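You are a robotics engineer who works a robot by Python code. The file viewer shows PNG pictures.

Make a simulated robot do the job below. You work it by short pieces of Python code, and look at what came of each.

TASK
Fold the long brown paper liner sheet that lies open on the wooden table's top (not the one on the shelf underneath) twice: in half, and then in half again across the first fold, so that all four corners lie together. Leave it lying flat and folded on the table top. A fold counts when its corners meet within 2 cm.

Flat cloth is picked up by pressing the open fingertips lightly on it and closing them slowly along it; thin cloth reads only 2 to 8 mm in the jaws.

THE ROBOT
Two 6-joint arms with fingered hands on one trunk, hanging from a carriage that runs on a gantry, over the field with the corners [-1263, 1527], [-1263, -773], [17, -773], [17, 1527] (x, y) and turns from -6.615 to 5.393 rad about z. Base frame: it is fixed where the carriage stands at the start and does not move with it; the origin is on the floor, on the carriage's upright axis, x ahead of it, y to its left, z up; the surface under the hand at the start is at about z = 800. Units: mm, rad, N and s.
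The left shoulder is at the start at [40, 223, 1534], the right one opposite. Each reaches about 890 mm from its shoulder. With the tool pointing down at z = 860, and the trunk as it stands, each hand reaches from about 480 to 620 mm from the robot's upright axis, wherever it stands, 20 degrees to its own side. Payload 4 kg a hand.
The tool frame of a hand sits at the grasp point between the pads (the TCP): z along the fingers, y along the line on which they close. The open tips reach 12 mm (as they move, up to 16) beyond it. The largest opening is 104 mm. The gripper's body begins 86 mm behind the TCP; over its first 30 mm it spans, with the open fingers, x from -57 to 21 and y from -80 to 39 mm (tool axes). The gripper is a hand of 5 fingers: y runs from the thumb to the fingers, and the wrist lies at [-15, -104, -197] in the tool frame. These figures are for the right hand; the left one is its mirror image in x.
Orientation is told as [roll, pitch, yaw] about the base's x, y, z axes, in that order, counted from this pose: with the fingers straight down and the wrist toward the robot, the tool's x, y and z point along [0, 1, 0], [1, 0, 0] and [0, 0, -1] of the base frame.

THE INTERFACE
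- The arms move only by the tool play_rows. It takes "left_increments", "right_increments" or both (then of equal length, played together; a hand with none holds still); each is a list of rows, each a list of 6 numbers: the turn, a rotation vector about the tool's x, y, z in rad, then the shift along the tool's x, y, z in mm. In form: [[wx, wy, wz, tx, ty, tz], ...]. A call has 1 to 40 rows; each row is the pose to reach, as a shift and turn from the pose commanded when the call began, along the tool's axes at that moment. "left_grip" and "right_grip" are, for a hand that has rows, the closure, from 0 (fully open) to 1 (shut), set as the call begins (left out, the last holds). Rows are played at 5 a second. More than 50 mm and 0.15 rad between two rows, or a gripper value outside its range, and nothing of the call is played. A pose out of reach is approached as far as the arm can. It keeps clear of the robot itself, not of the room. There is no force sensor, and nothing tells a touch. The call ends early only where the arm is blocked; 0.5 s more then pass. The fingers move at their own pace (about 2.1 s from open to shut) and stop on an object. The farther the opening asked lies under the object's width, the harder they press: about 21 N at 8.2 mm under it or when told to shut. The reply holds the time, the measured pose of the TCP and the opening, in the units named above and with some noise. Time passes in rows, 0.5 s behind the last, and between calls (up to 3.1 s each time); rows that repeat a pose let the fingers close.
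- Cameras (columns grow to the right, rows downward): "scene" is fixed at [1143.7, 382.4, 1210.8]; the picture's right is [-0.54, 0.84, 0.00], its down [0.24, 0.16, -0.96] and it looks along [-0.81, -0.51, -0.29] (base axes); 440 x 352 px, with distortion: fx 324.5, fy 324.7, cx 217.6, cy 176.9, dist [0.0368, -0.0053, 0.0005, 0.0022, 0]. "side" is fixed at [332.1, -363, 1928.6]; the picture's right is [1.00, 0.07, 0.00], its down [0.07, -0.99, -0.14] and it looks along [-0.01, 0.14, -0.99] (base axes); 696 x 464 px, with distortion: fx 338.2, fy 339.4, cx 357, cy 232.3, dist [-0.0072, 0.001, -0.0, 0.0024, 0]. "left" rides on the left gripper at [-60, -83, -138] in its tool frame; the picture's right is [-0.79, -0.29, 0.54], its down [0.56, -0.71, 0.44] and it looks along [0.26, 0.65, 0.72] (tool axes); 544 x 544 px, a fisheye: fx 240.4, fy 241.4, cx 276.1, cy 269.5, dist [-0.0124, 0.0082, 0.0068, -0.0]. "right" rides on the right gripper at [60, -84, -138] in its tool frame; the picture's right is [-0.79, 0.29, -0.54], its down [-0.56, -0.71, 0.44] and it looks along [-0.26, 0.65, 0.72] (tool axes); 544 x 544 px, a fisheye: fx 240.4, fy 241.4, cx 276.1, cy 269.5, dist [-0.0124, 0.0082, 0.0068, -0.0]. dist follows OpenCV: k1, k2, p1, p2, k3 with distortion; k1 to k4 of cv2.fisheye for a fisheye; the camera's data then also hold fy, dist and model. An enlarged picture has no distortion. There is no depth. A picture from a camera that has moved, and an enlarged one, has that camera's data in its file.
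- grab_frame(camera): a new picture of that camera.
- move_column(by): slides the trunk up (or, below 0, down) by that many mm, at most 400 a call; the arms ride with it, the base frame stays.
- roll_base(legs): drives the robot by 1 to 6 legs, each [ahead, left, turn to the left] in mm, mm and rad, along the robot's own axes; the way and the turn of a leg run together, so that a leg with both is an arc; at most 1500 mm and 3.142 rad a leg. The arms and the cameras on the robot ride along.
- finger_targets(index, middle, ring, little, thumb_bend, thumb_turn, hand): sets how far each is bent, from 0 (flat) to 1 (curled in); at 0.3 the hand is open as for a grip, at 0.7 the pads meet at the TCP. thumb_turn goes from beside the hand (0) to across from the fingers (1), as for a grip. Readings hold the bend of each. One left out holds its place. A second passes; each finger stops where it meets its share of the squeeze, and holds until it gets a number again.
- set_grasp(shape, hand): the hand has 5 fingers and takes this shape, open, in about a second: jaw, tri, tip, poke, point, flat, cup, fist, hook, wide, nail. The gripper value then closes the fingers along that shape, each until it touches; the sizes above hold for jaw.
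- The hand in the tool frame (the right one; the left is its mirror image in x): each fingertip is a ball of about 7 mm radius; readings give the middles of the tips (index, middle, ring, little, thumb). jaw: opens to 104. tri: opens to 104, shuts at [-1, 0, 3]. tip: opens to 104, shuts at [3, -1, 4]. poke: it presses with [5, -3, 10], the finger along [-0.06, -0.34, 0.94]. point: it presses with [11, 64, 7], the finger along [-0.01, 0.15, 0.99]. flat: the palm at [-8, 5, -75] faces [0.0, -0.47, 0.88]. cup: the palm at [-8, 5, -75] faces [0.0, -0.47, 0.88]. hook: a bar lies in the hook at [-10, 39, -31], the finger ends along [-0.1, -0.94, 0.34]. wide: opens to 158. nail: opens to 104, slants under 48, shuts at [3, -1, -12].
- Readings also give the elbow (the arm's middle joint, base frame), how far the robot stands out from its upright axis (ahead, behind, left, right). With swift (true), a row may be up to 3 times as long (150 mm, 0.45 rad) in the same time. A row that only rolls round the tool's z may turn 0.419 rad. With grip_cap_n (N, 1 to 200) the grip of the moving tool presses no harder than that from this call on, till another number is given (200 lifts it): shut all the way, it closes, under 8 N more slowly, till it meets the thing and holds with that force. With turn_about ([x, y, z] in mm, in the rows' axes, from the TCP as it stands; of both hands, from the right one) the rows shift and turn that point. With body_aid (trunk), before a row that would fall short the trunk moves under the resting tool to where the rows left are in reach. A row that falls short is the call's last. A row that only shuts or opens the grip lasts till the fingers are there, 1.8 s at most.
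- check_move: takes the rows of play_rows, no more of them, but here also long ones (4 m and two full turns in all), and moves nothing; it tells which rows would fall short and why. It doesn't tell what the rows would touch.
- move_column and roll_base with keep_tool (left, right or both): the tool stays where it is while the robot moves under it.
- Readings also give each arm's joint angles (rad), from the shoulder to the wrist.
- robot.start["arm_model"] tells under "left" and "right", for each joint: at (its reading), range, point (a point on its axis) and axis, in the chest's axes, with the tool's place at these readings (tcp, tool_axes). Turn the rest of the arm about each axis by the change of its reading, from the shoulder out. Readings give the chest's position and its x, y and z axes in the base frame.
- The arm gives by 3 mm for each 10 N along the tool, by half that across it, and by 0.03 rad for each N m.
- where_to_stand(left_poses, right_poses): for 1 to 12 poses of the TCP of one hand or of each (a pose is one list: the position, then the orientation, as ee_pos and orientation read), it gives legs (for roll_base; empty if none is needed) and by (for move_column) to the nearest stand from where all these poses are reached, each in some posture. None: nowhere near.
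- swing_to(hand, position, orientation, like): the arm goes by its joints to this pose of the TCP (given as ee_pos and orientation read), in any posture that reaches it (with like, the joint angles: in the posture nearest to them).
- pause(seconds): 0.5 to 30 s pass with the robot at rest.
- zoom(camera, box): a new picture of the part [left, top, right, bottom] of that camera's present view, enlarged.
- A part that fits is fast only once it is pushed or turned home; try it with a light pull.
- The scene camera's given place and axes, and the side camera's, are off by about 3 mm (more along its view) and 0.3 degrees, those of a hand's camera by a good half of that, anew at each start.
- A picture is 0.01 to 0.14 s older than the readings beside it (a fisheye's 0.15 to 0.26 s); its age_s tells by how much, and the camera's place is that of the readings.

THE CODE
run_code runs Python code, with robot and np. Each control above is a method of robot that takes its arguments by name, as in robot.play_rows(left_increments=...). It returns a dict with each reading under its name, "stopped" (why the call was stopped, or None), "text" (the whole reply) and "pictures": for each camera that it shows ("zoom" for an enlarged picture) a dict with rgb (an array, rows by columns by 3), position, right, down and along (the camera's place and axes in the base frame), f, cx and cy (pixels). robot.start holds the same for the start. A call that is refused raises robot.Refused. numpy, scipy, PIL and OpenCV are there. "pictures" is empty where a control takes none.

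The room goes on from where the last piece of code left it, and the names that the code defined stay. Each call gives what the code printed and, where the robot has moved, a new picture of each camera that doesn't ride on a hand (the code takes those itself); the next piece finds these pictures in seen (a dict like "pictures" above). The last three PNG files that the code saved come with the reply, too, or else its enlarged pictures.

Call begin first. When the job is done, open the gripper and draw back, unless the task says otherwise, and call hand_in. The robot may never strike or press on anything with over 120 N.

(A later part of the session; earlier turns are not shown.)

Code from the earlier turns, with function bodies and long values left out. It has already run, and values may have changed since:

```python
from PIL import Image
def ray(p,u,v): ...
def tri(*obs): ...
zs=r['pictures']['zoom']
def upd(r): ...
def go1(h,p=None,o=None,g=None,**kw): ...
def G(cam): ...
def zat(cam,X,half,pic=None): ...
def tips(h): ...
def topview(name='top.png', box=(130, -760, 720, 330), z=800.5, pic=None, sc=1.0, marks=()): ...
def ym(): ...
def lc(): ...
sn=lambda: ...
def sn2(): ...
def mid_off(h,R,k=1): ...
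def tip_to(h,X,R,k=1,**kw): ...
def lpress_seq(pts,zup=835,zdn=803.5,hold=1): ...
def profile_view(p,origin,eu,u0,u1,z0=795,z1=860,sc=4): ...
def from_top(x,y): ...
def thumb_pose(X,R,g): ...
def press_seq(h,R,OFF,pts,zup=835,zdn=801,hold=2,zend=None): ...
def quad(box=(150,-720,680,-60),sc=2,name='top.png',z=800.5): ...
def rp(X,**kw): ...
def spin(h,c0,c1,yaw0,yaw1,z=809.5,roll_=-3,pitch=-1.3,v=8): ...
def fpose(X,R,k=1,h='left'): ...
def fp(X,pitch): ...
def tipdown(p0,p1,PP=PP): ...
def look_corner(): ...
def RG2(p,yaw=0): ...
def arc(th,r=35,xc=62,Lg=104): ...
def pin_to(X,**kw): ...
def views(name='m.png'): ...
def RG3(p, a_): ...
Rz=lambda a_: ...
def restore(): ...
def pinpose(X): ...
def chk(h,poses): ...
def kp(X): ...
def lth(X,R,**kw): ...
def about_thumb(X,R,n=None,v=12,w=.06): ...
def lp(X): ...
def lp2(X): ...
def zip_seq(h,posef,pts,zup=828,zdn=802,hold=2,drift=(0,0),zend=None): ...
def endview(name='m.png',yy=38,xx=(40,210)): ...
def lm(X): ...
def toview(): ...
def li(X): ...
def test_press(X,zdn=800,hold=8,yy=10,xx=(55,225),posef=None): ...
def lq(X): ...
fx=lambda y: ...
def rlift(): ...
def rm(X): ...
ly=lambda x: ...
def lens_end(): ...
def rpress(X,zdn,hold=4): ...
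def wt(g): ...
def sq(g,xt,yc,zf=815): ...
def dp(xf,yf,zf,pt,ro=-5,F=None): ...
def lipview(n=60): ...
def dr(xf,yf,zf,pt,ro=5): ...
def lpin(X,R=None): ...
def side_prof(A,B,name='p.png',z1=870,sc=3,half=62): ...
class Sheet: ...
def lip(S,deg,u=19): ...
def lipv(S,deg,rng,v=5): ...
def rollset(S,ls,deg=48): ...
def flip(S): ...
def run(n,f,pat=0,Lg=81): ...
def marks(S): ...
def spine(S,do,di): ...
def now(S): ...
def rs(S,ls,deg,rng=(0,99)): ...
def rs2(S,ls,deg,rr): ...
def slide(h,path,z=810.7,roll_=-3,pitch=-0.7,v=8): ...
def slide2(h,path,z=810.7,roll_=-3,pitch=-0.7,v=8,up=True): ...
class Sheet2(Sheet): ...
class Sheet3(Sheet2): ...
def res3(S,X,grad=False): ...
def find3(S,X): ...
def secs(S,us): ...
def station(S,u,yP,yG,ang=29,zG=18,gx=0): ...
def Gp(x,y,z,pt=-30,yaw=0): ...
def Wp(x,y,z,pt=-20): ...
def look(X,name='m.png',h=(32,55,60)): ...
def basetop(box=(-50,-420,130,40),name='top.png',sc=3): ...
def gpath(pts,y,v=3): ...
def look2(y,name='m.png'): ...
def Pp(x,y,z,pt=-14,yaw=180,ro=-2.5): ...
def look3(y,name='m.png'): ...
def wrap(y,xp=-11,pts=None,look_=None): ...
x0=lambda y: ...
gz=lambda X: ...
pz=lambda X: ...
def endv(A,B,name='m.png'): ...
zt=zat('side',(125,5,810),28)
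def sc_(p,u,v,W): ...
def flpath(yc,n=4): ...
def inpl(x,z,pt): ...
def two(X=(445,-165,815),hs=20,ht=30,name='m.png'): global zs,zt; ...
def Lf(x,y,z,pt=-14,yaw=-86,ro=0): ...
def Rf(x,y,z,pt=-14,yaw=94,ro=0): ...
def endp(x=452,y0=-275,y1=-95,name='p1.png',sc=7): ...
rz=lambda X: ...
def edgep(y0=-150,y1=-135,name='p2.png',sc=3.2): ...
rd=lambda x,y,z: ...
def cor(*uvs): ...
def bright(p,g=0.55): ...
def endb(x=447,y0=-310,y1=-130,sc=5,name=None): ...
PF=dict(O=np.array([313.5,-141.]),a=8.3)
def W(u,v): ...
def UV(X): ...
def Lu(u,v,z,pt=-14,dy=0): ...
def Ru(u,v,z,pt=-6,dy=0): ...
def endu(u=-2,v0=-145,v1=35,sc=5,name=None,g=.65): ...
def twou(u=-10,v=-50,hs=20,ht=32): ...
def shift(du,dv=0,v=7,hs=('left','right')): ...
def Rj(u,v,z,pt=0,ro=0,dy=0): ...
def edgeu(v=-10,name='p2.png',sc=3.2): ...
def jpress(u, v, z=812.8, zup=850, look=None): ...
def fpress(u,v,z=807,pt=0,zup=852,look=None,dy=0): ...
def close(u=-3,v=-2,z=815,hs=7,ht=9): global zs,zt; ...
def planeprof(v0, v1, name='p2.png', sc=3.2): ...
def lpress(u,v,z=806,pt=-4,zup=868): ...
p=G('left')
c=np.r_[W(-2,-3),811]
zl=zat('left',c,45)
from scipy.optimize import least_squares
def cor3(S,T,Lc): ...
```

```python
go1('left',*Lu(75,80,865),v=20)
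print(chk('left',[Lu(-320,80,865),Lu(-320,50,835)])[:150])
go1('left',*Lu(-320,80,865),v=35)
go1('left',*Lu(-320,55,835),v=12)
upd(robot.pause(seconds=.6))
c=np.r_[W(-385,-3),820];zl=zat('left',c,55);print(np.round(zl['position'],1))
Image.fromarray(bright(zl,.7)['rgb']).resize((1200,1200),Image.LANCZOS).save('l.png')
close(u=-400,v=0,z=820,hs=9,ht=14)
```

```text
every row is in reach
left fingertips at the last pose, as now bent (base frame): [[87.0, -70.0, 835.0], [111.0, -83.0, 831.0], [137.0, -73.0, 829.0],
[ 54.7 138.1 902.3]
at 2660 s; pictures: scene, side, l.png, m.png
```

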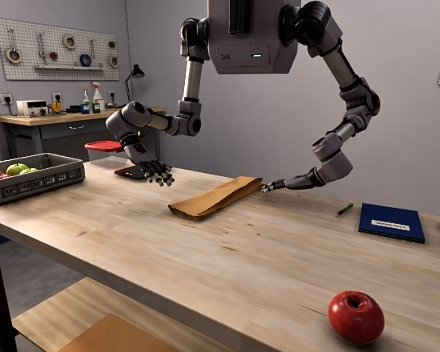

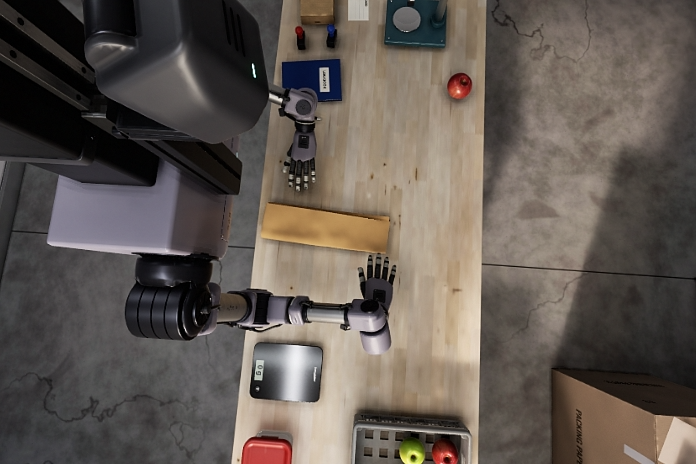

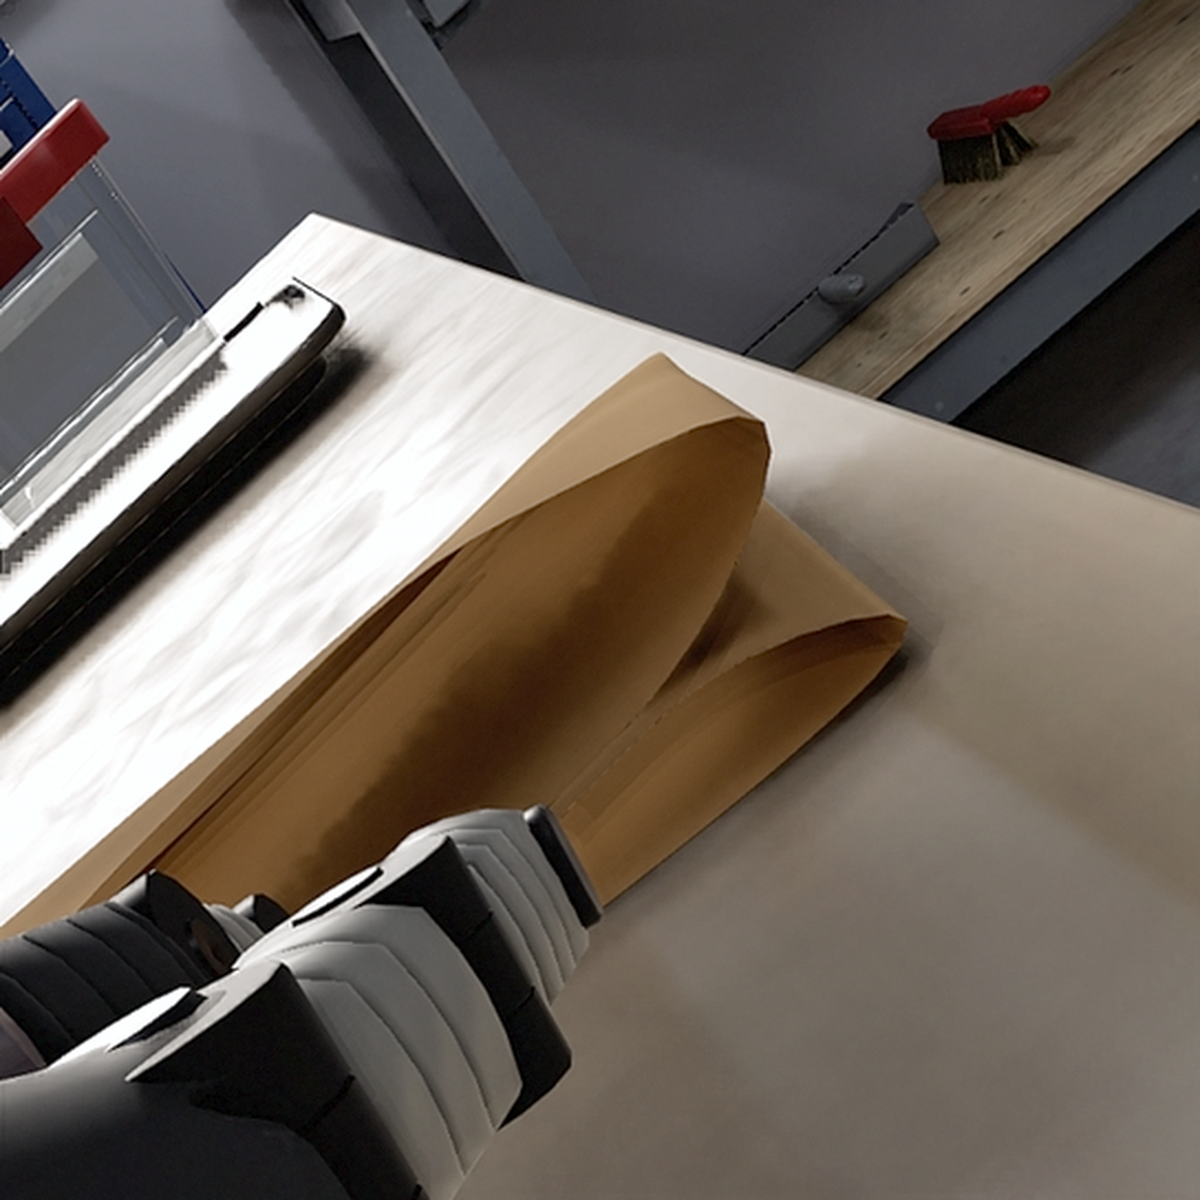

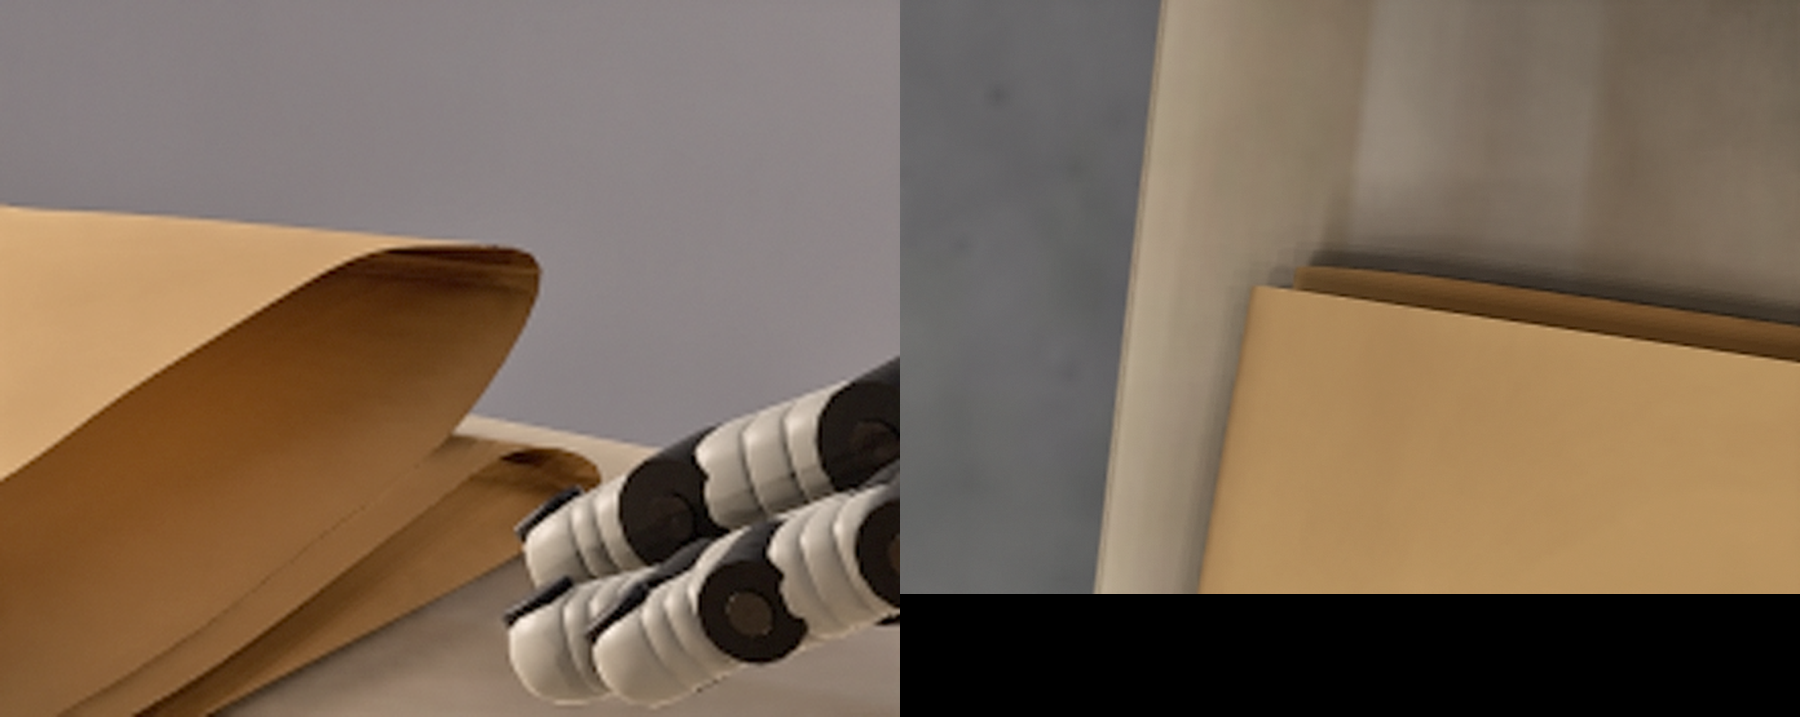

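```python
k1=zs['rgb'].shape[1]/900;k2=zt['rgb'].shape[1]/900;k3=zl['rgb'].shape[1]/1200
def t3(S,T,Lc):
    ob=[]
    if S: ob.append((zs,(S[0]+.5)*k1-.5,(S[1]+.5)*k1-.5))
    if T: ob.append((zt,(T[0]-900+.5)*k2-.5,(T[1]+.5)*k2-.5))
    if Lc: ob.append((zl,(Lc[0]+.5)*k3-.5,(Lc[1]+.5)*k3-.5))
    X,e=tri(*ob);print(X.round(1),UV(X),np.round(e,1));return X
A=t3((539,263),(1254,287),(764,422));B=t3((599,470),(1295,268),(906,619));print(np.linalg.norm(A-B))
a_=np.radians(PF['a']);eu=np.array([np.cos(a_),np.sin(a_),0]);o_=W(-450,-2)
im=profile_view(zl,(*o_,0),eu,10,130,790,865,9);Image.fromarray((255*(im/255.)**.7).astype(np.uint8)).save('p2.png')
```

```text
[  10.9 -130.   831.2] [[-416.    -0.8  831.2]] [0.8 2.  1.5]
[  10.3 -120.7  805.1] [[-417.     8.4  805.1]] [0.9 1.7 1.3]
27.68636072723279
at 2660 s; pictures: p2.png
```

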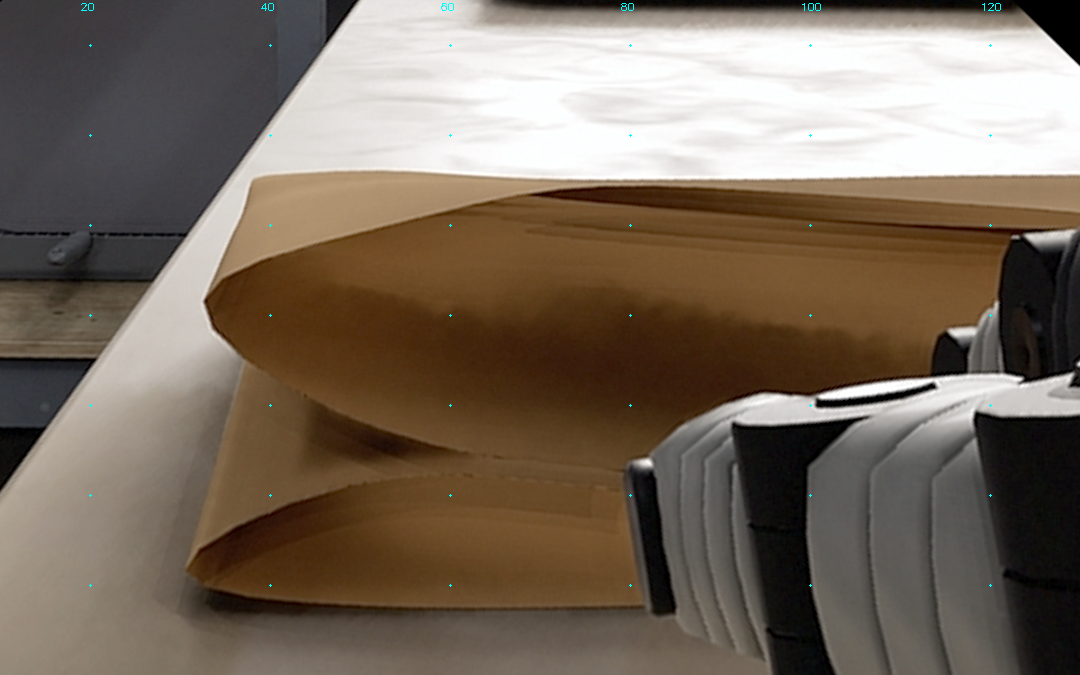

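```python
def lensview(name='p2.png',v=-2):
    global zl
    go1('left',*Lu(-320,max(55,UV(tips('left'))[1][1]),870),v=25)
    go1('left',*Lu(-300,60,838),v=12);upd(robot.pause(seconds=.5))
    zl=zat('left',np.r_[W(-385,-3),820],55);a_=np.radians(PF['a']);eu=np.array([np.cos(a_),np.sin(a_),0]);o_=W(-450,v)
    im=profile_view(zl,(*o_,0),eu,10,130,790,865,7);im=(255*(im/255.)**.7).astype(np.uint8)
    if name: Image.fromarray(im).save(name)
    return im
print(chk('left',[Lu(-320,55,870),Lu(-408,-10,868),Lu(-408,-10,803)])[:150])
go1('left',*Lu(-320,55,870),v=15)
lpress(-408,-10,z=803,pt=-14)
lensview();close()
```

```text
every row is in reach
left fingertips at the last pose, as now bent (base frame): [[-4.0, -126.0, 802.0], [20.0, -138.0, 799.0], [45.0, -129.0, 797.0]
[[-430.9, 4.7, 807.2], [-406.8, -8.1, 807.9], [-382.2, 1.7, 807.3]]
at 2673 s; pictures: scene, side, p2.png, m.png
```

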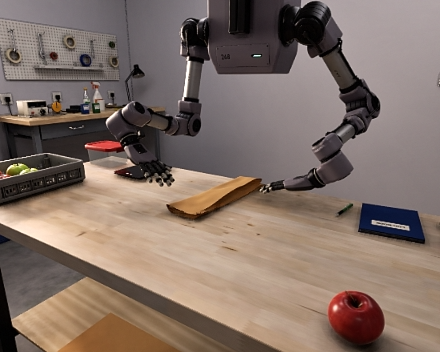

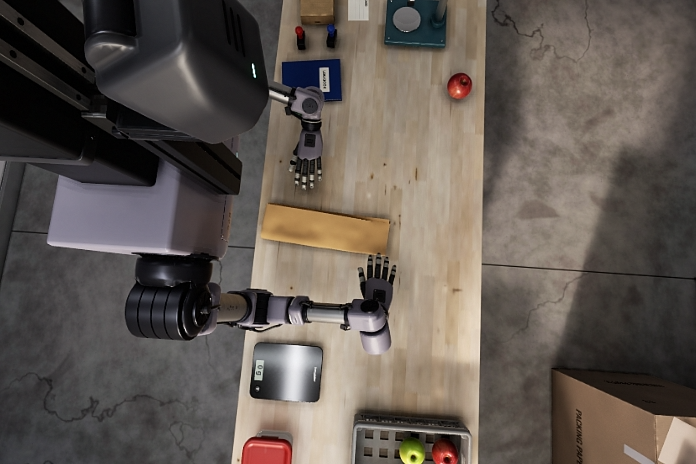

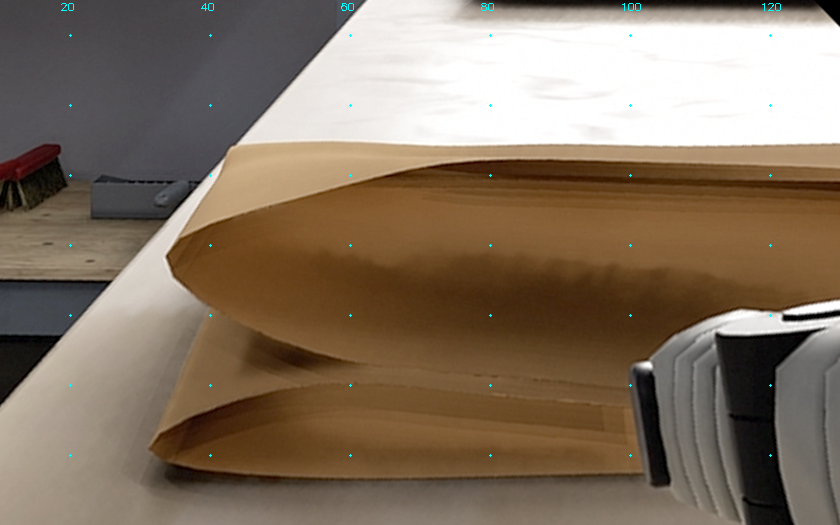

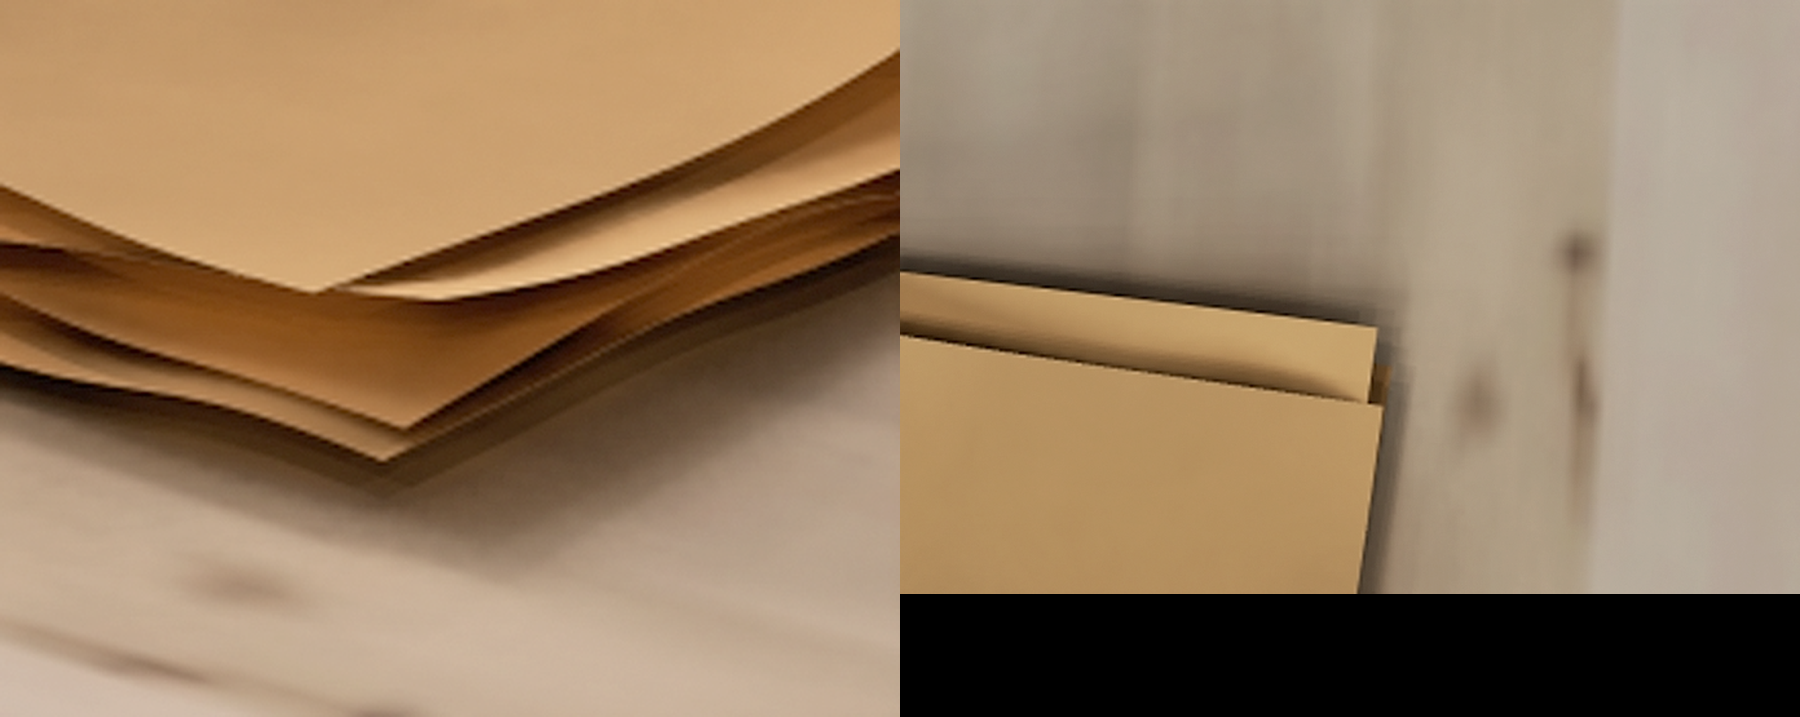

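```python
o=cor(((314,293),(1383,406)),((441,300),(1377,328)),((407,429),(1379,362)),((384,461),(1391,366)))
print(UV(o))
go1('left',*Lu(-200,200,940),v=35)
topview('top.png',box=(-40,-330,520,-70),z=835,sc=2.6);endu(sc=7,name='p1.png');planeprof(-6,-17);
```

```text
[ 426.8 -168.9  821. ] [0.9 0.9]
[ 424.9 -155.9  822.7] [0.9 0.9]
[ 426.5 -159.2  809.6] [1.1 1.1]
[ 429.  -159.6  807.3] [0.8 0.8]
[[ 0.  13.3 15.  16.7]
 [13.3  0.  13.5 16.3]
 [15.  13.5  0.   3.4]
 [16.7 16.3  3.4  0. ]]
[[  1.4 -17.9 821. ]
 [ -1.2  -5.  822.7]
 [  0.6  -8.2 809.6]
 [  3.2  -8.4 807.3]]
at 2675 s; pictures: scene, side, top.png, p1.png, p2.png
```

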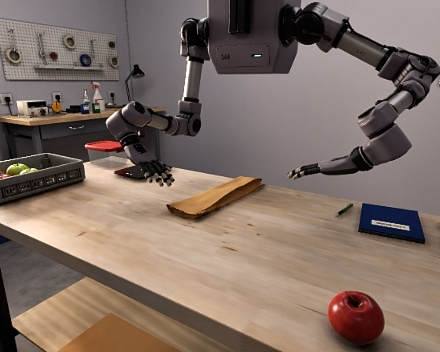

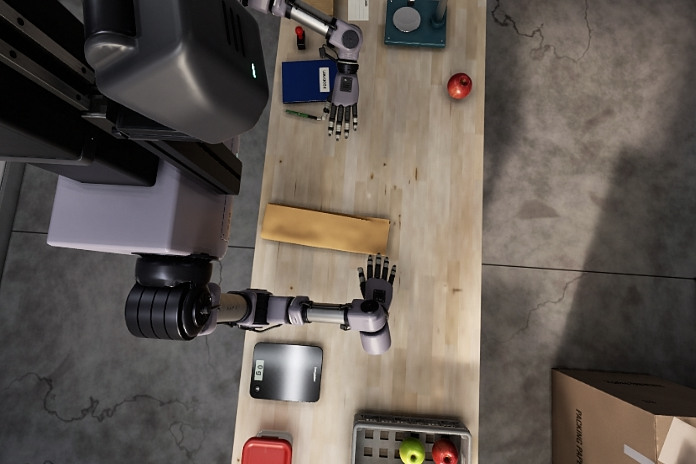

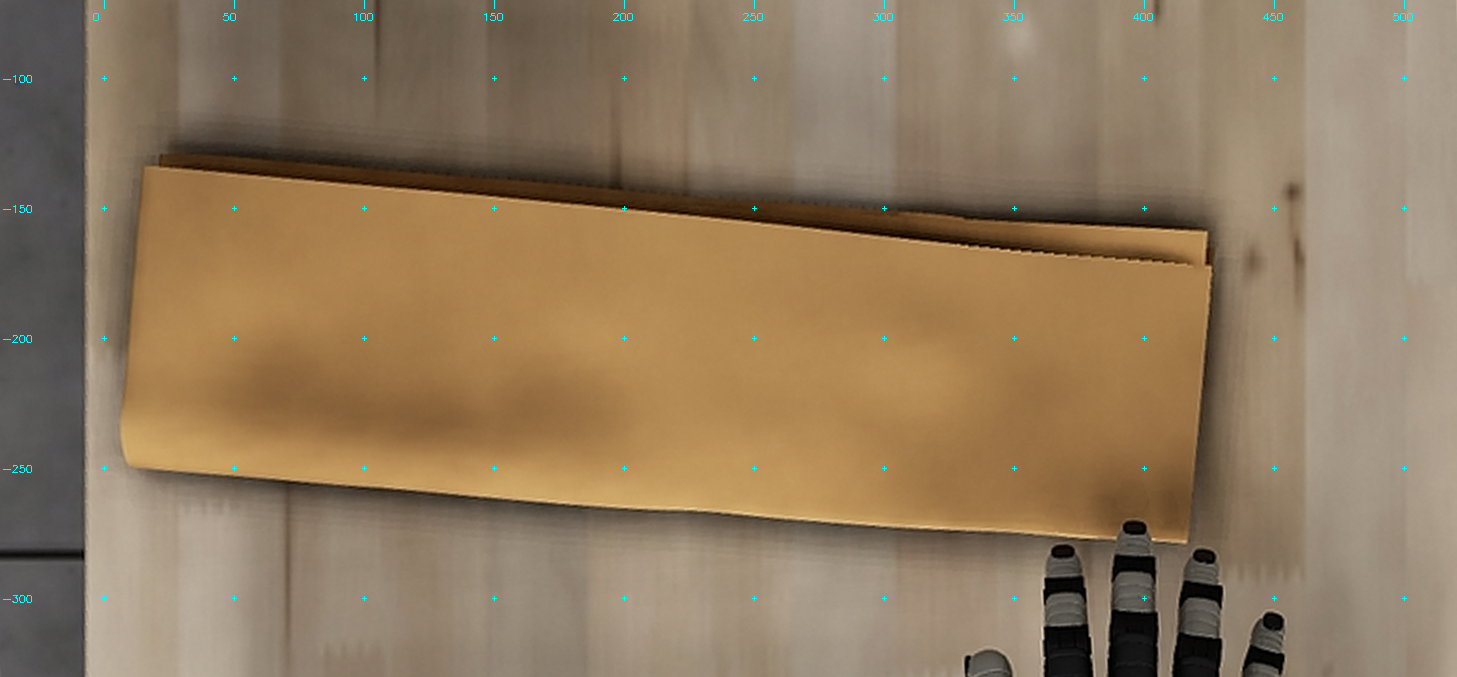

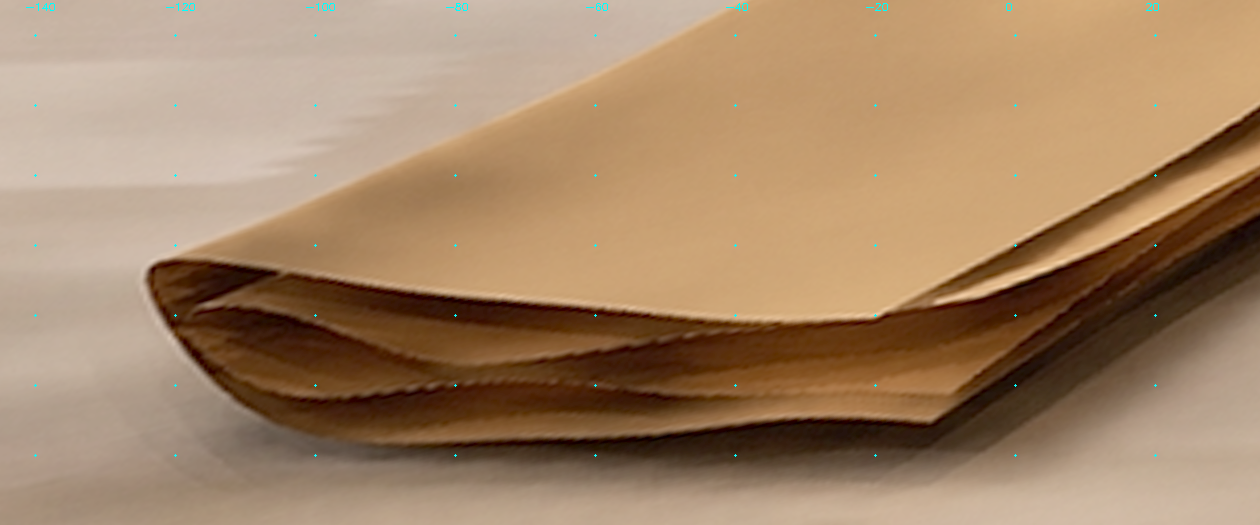

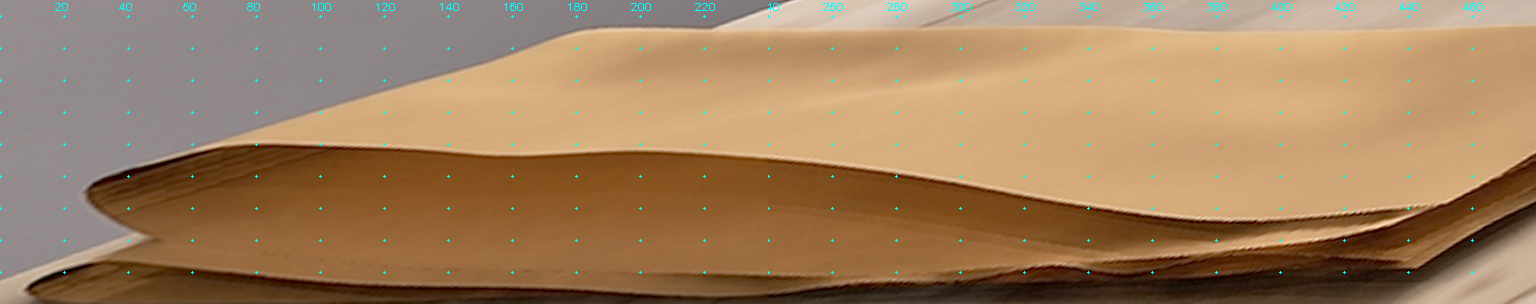

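```python
go1('left',*Lu(-320,55,880),v=30)
print(chk('left',[Lu(-409,-34,868),Lu(-409,-34,803)])[:150])
lpress(-409,-34,z=802,pt=-14)
lensview(v=-4.5);close(v=-10)
go1('left',*Lu(-300,70,880),v=20);go1('left',*Lu(-200,150,940),v=35)
topview('top.png',box=(-40,-330,520,-70),z=835,sc=2.6);
```

```text
every row is in reach
left fingertips at the last pose, as now bent (base frame): [[-7.0, -149.0, 801.0], [17.0, -162.0, 799.0], [43.0, -155.0, 802.0]
[[-430.6, -20.4, 806.3], [-406.0, -34.0, 808.4], [-381.4, -24.1, 807.3]]
at 2691 s; pictures: scene, side, p2.png, m.png, top.png
```

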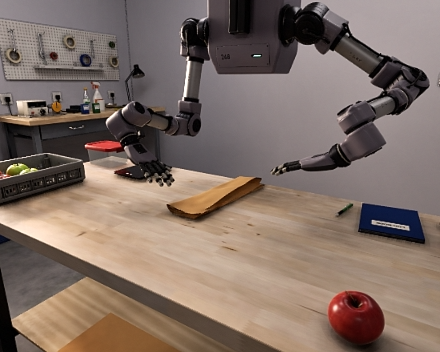

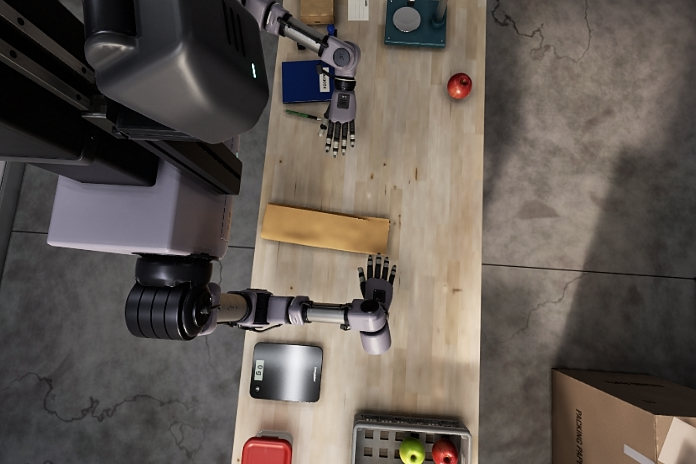

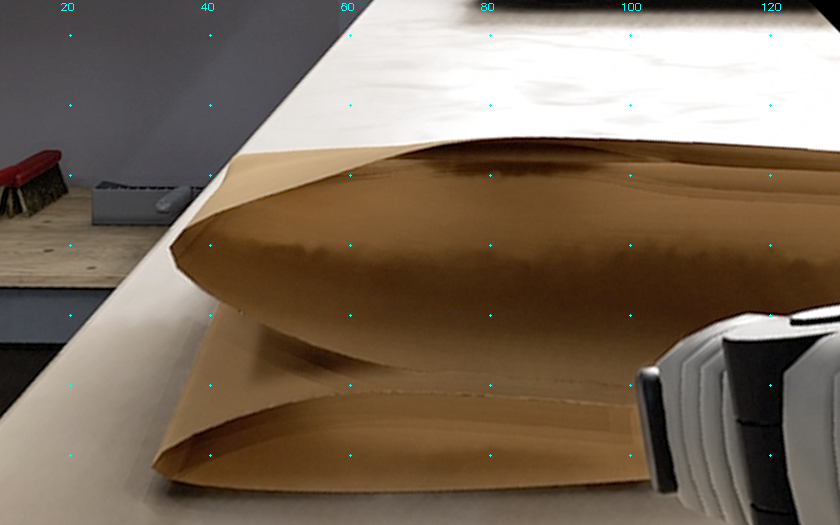

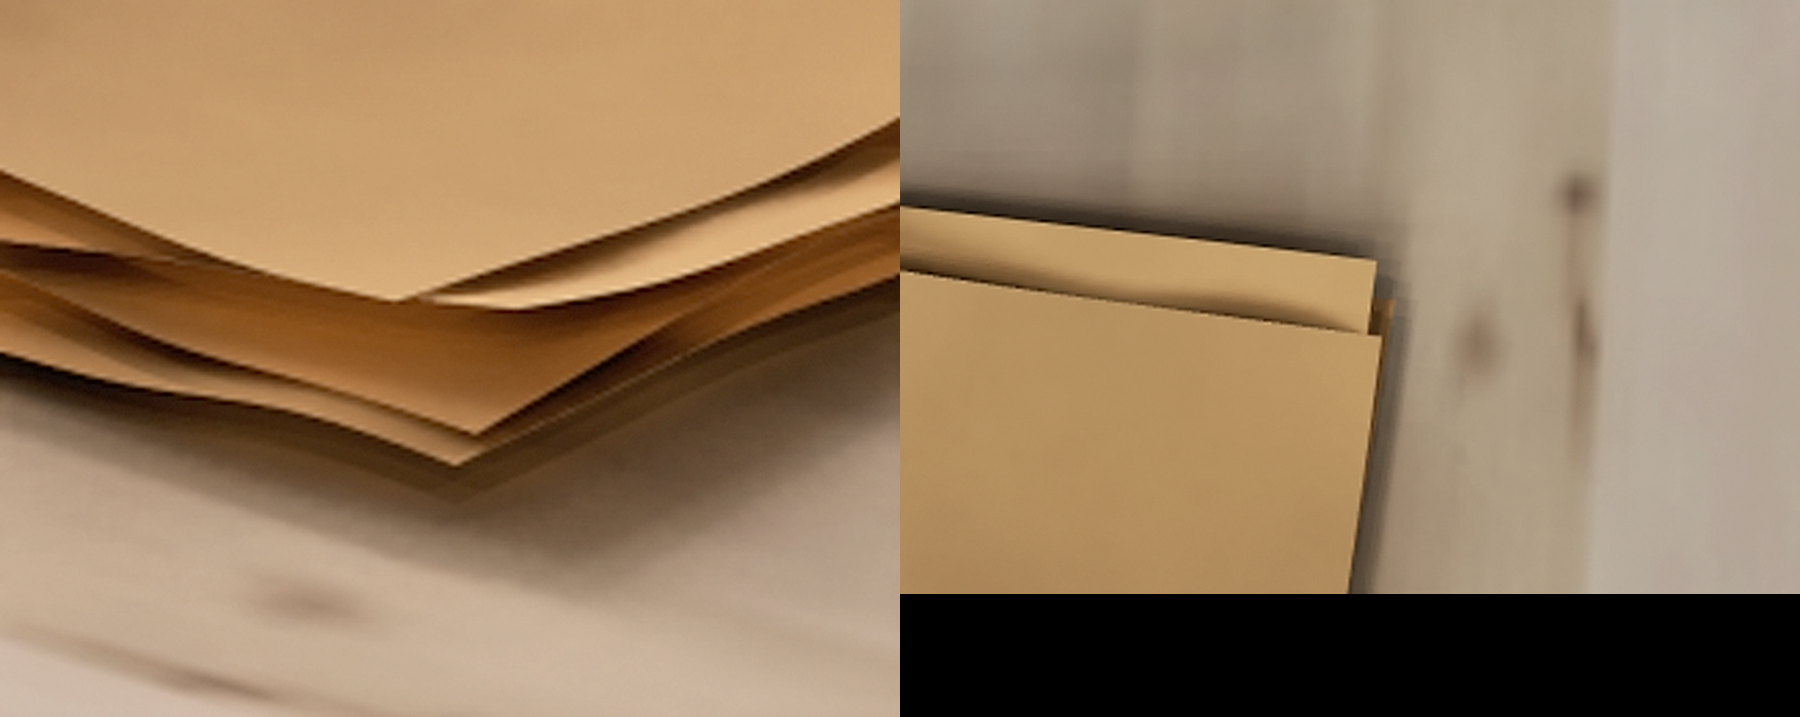

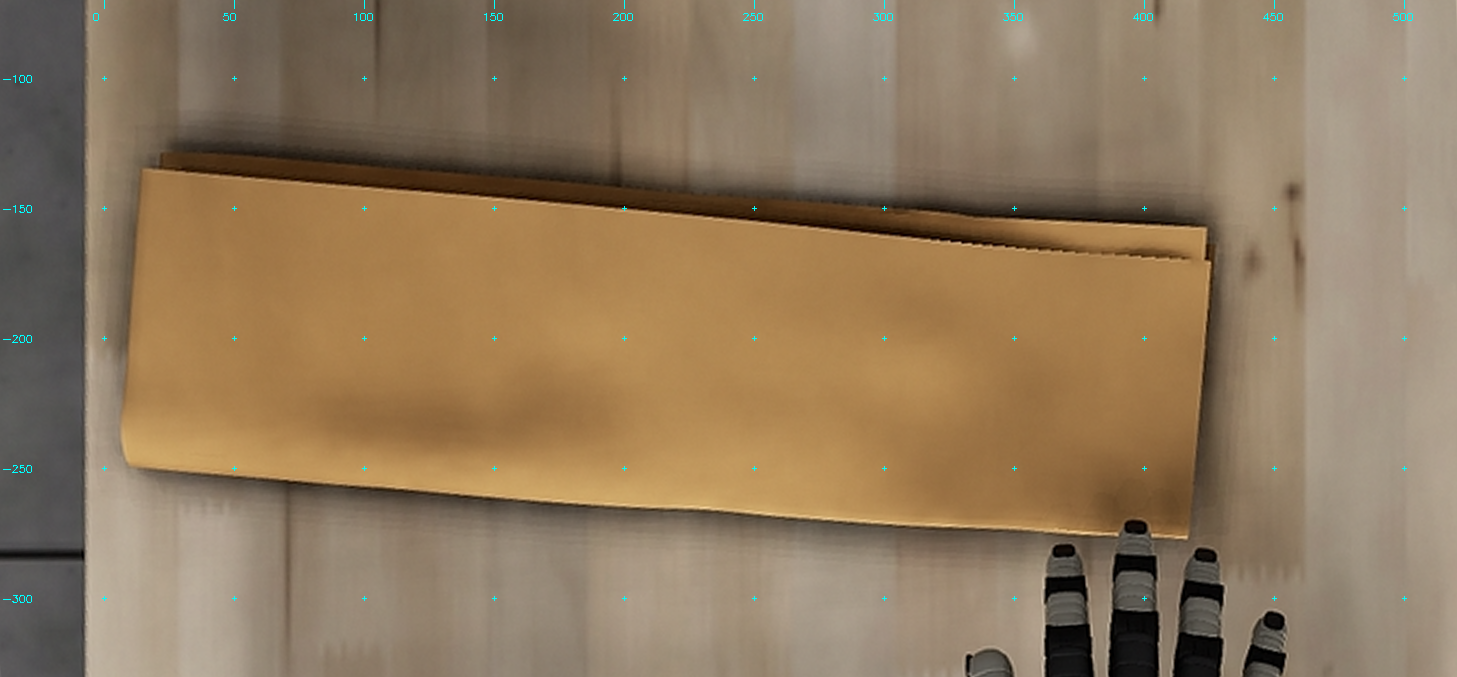

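```python
o=cor(((399,301),(1382,336)),((521,309),(1377,261)),((481,434),(1380,296)),((457,465),(1394,301)))
PF['O']=o[3][:2].copy();PF['a']=-4.2
print(UV(np.array([[15,-135,840],[12,-249,830]])))
go1('left',*Lu(-320,55,880),v=30)
t=chk('left',[Lu(-365,-80,868),Lu(-365,-80,806)]);print(t[:150])
if 'short' not in t[:60]:
    lpress(-365,-80,z=806,pt=-14)
    lensview(v=-6);close(v=-3)
    go1('left',*Lu(-300,70,880),v=20);go1('left',*Lu(-200,150,940),v=35)
    topview('top.png',box=(-40,-330,520,-70),z=835,sc=2.6);
```

```text
[ 426.4 -167.1  822.2] [1. 1.]
[ 424.6 -154.5  823.7] [1. 1.]
[ 426.5 -158.1  811.1] [1.1 1.1]
[ 429.2 -158.6  808.9] [0.9 0.9]
[[ 0.  12.8 14.3 16. ]
 [12.8  0.  13.2 15.9]
 [14.3 13.2  0.   3.5]
 [16.  15.9  3.5  0. ]]
[[-414.9   -6.8  840. ]
 [-409.5 -120.7  830. ]]
every row is in reach
left fingertips at the last pose, as now bent (base frame): [[37.0, -196.0, 801.0], [61.0, -211.0, 802.0], [87.0, -203.0, 805.0]
[[-389.6, -67.2, 809.4], [-364.5, -79.1, 809.1], [-339.3, -70.3, 808.5]]
at 2706 s; pictures: scene, side, p2.png, m.png, top.png
```

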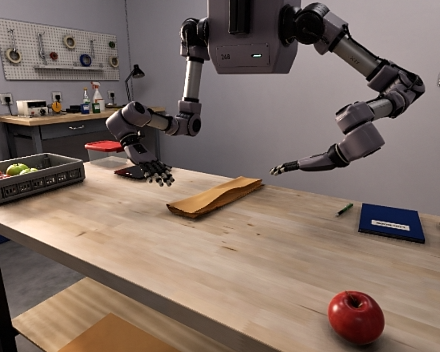

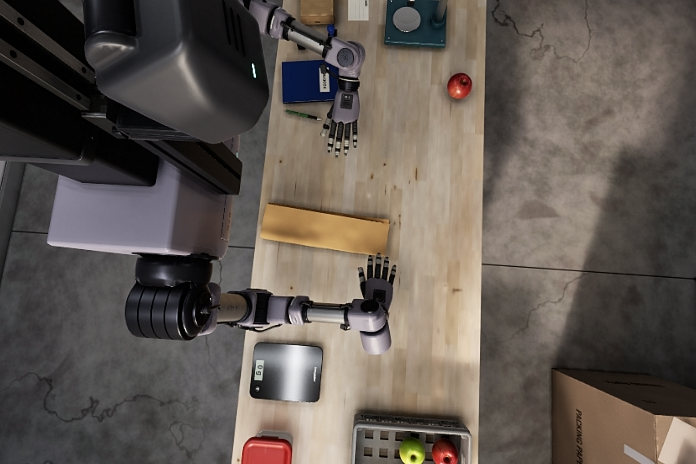

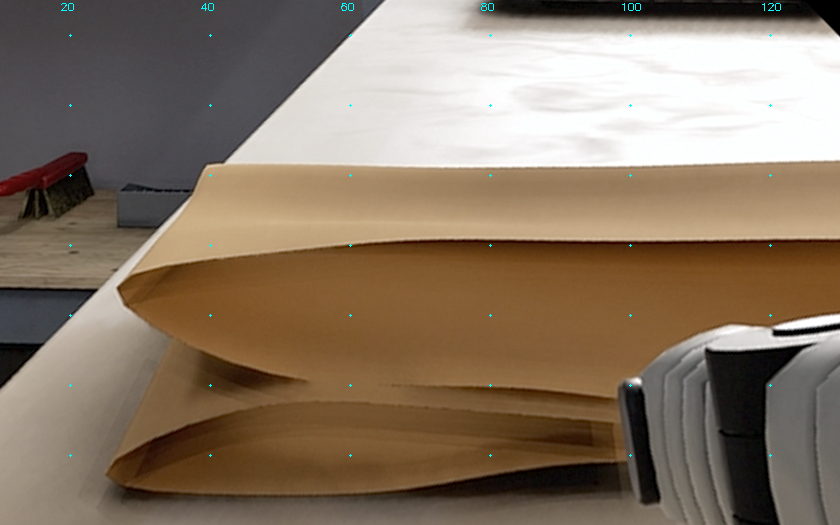

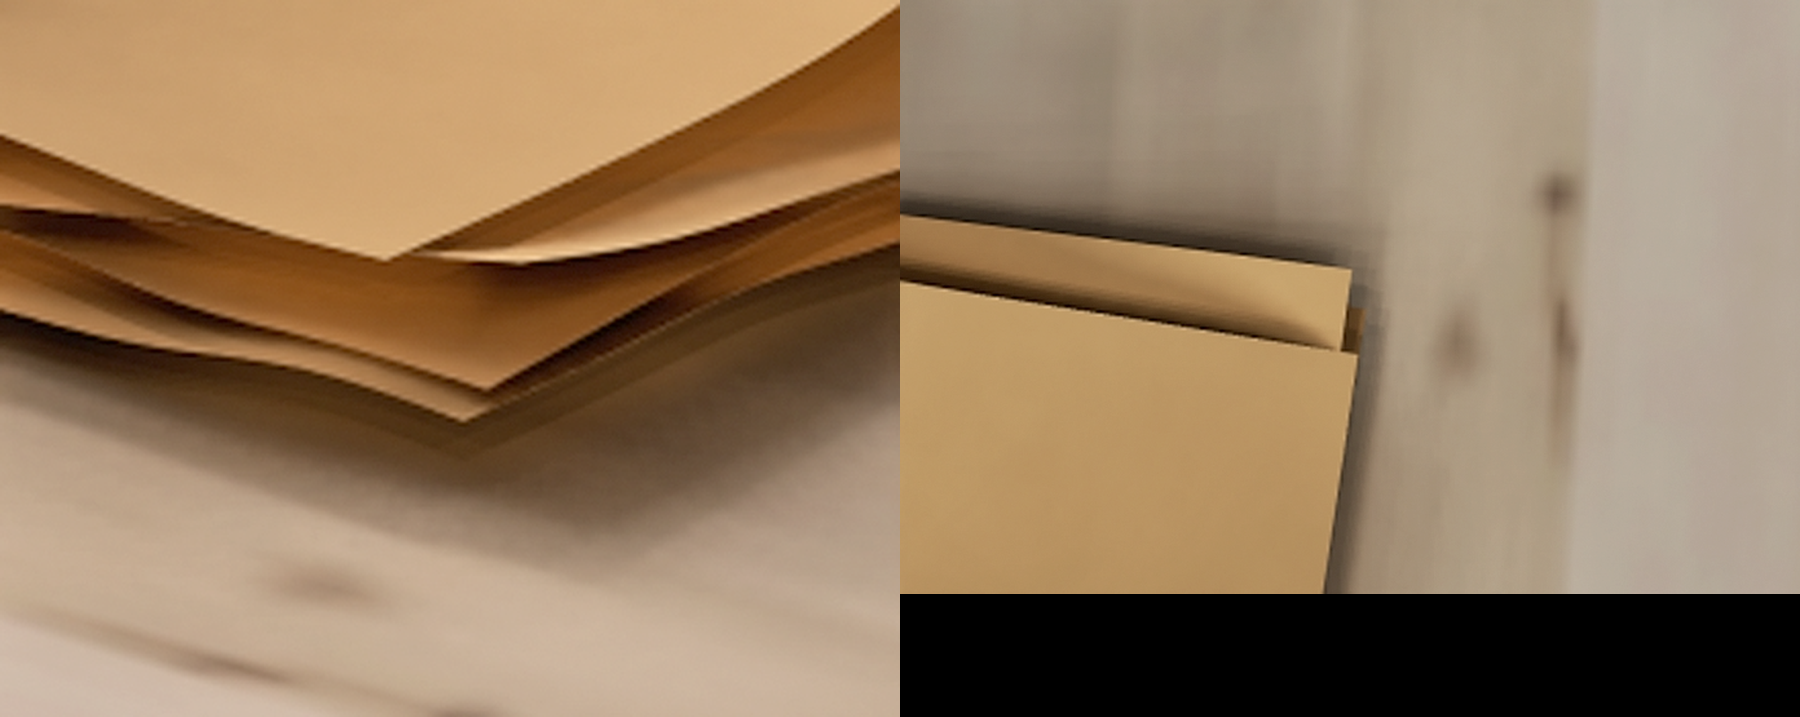

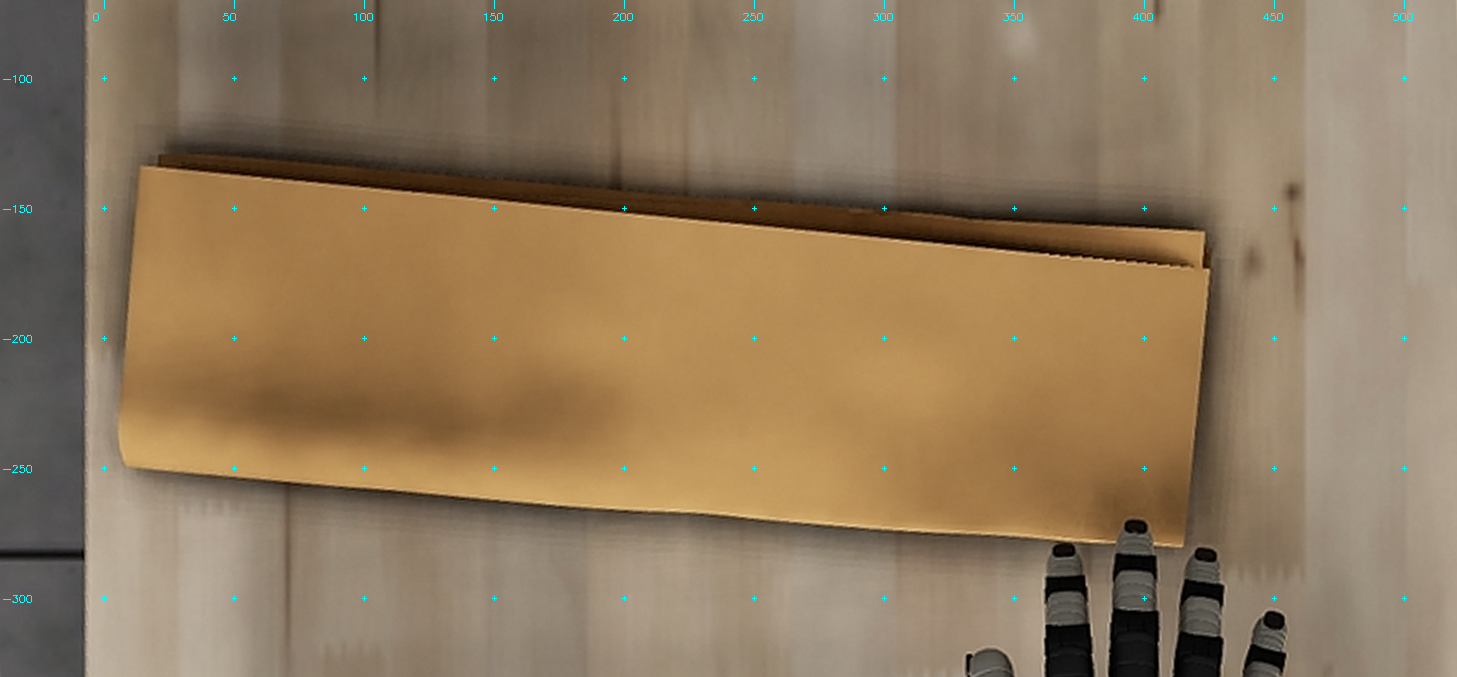

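```python
o=cor(((386,261),(1358,354)),((521,264),(1352,270)),((487,390),(1354,305)),((465,421),(1366,310)))
print(UV(o));print(UV(np.array([[14,-134,832],[200,-152,835],[300,-161.5,835]])))
planeprof(-6,-11);endu(sc=7,name='p1.png');
```

```text
[ 425.8 -170.6  823.5] [0.8 0.8]
[ 423.8 -156.7  825.7] [0.9 0.9]
[ 425.4 -160.1  812.9] [1.2 1.2]
[ 427.8 -160.6  810.6] [0.9 0.9]
[[ 0.  14.2 14.9 16.4]
 [14.2  0.  13.3 16. ]
 [14.9 13.3  0.   3.4]
 [16.4 16.   3.4  0. ]]
[[ -2.5 -12.2 823.5]
 [ -5.6   1.6 825.7]
 [ -3.8  -1.7 812.9]
 [ -1.3  -2.  810.6]]
[[-415.9   -5.9  832. ]
 [-229.1  -10.2  835. ]
 [-128.7  -12.3  835. ]]
at 2706 s; pictures: p2.png, p1.png
```

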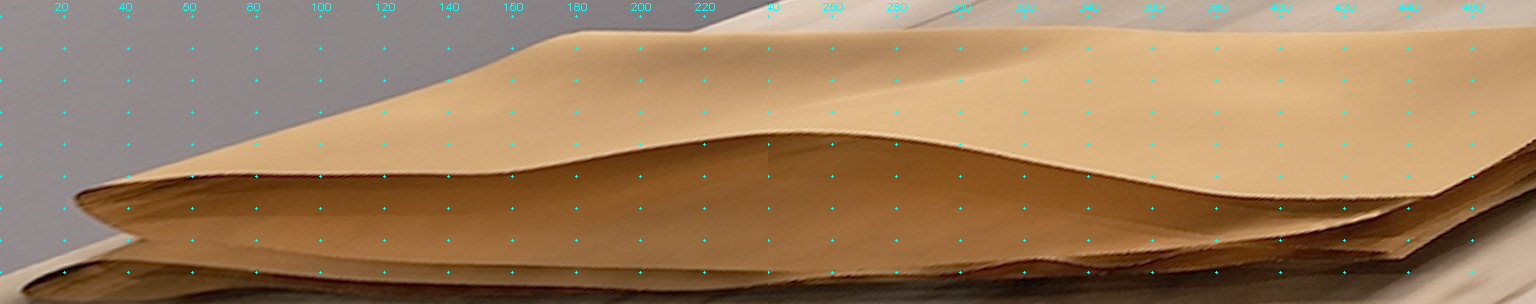

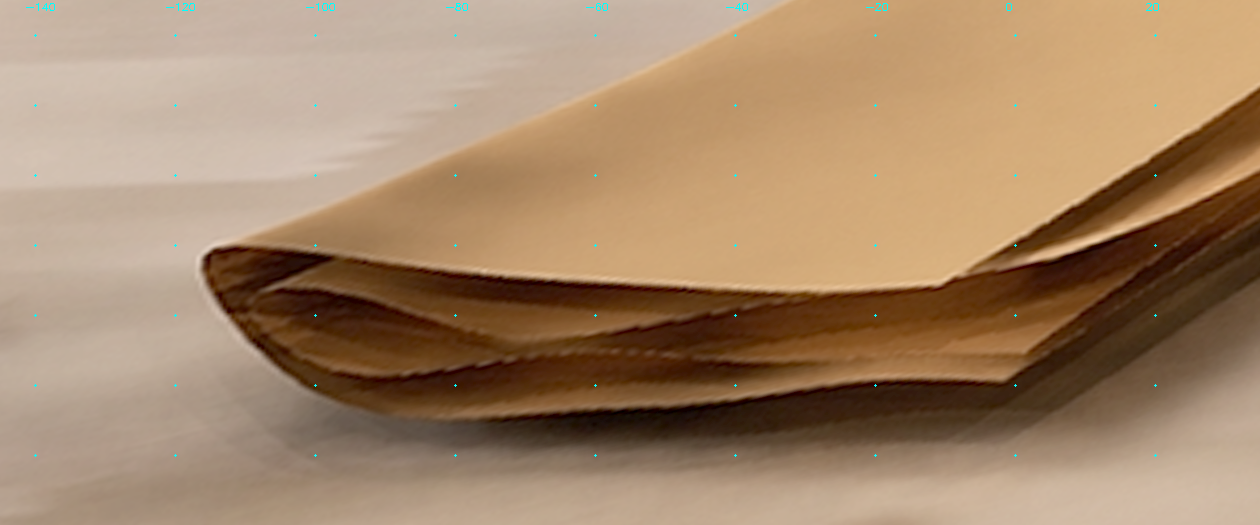

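```python
def review(v0=-6,v1=-11):
    go1('left',*Lu(-200,150,940),v=35)
    topview('top.png',box=(-40,-330,520,-70),z=830,sc=2.6);close(v=-3);planeprof(v0,v1)
go1('left',*Lu(-180,20,885),v=30)
lpress(-175,-78,z=813,pt=-12)
review()
```

```text
[[-197.3, -64.7, 811.6], [-172.2, -77.0, 810.4], [-147.6, -66.9, 812.5]]
at 2717 s; pictures: scene, side, top.png, m.png, p2.png
```

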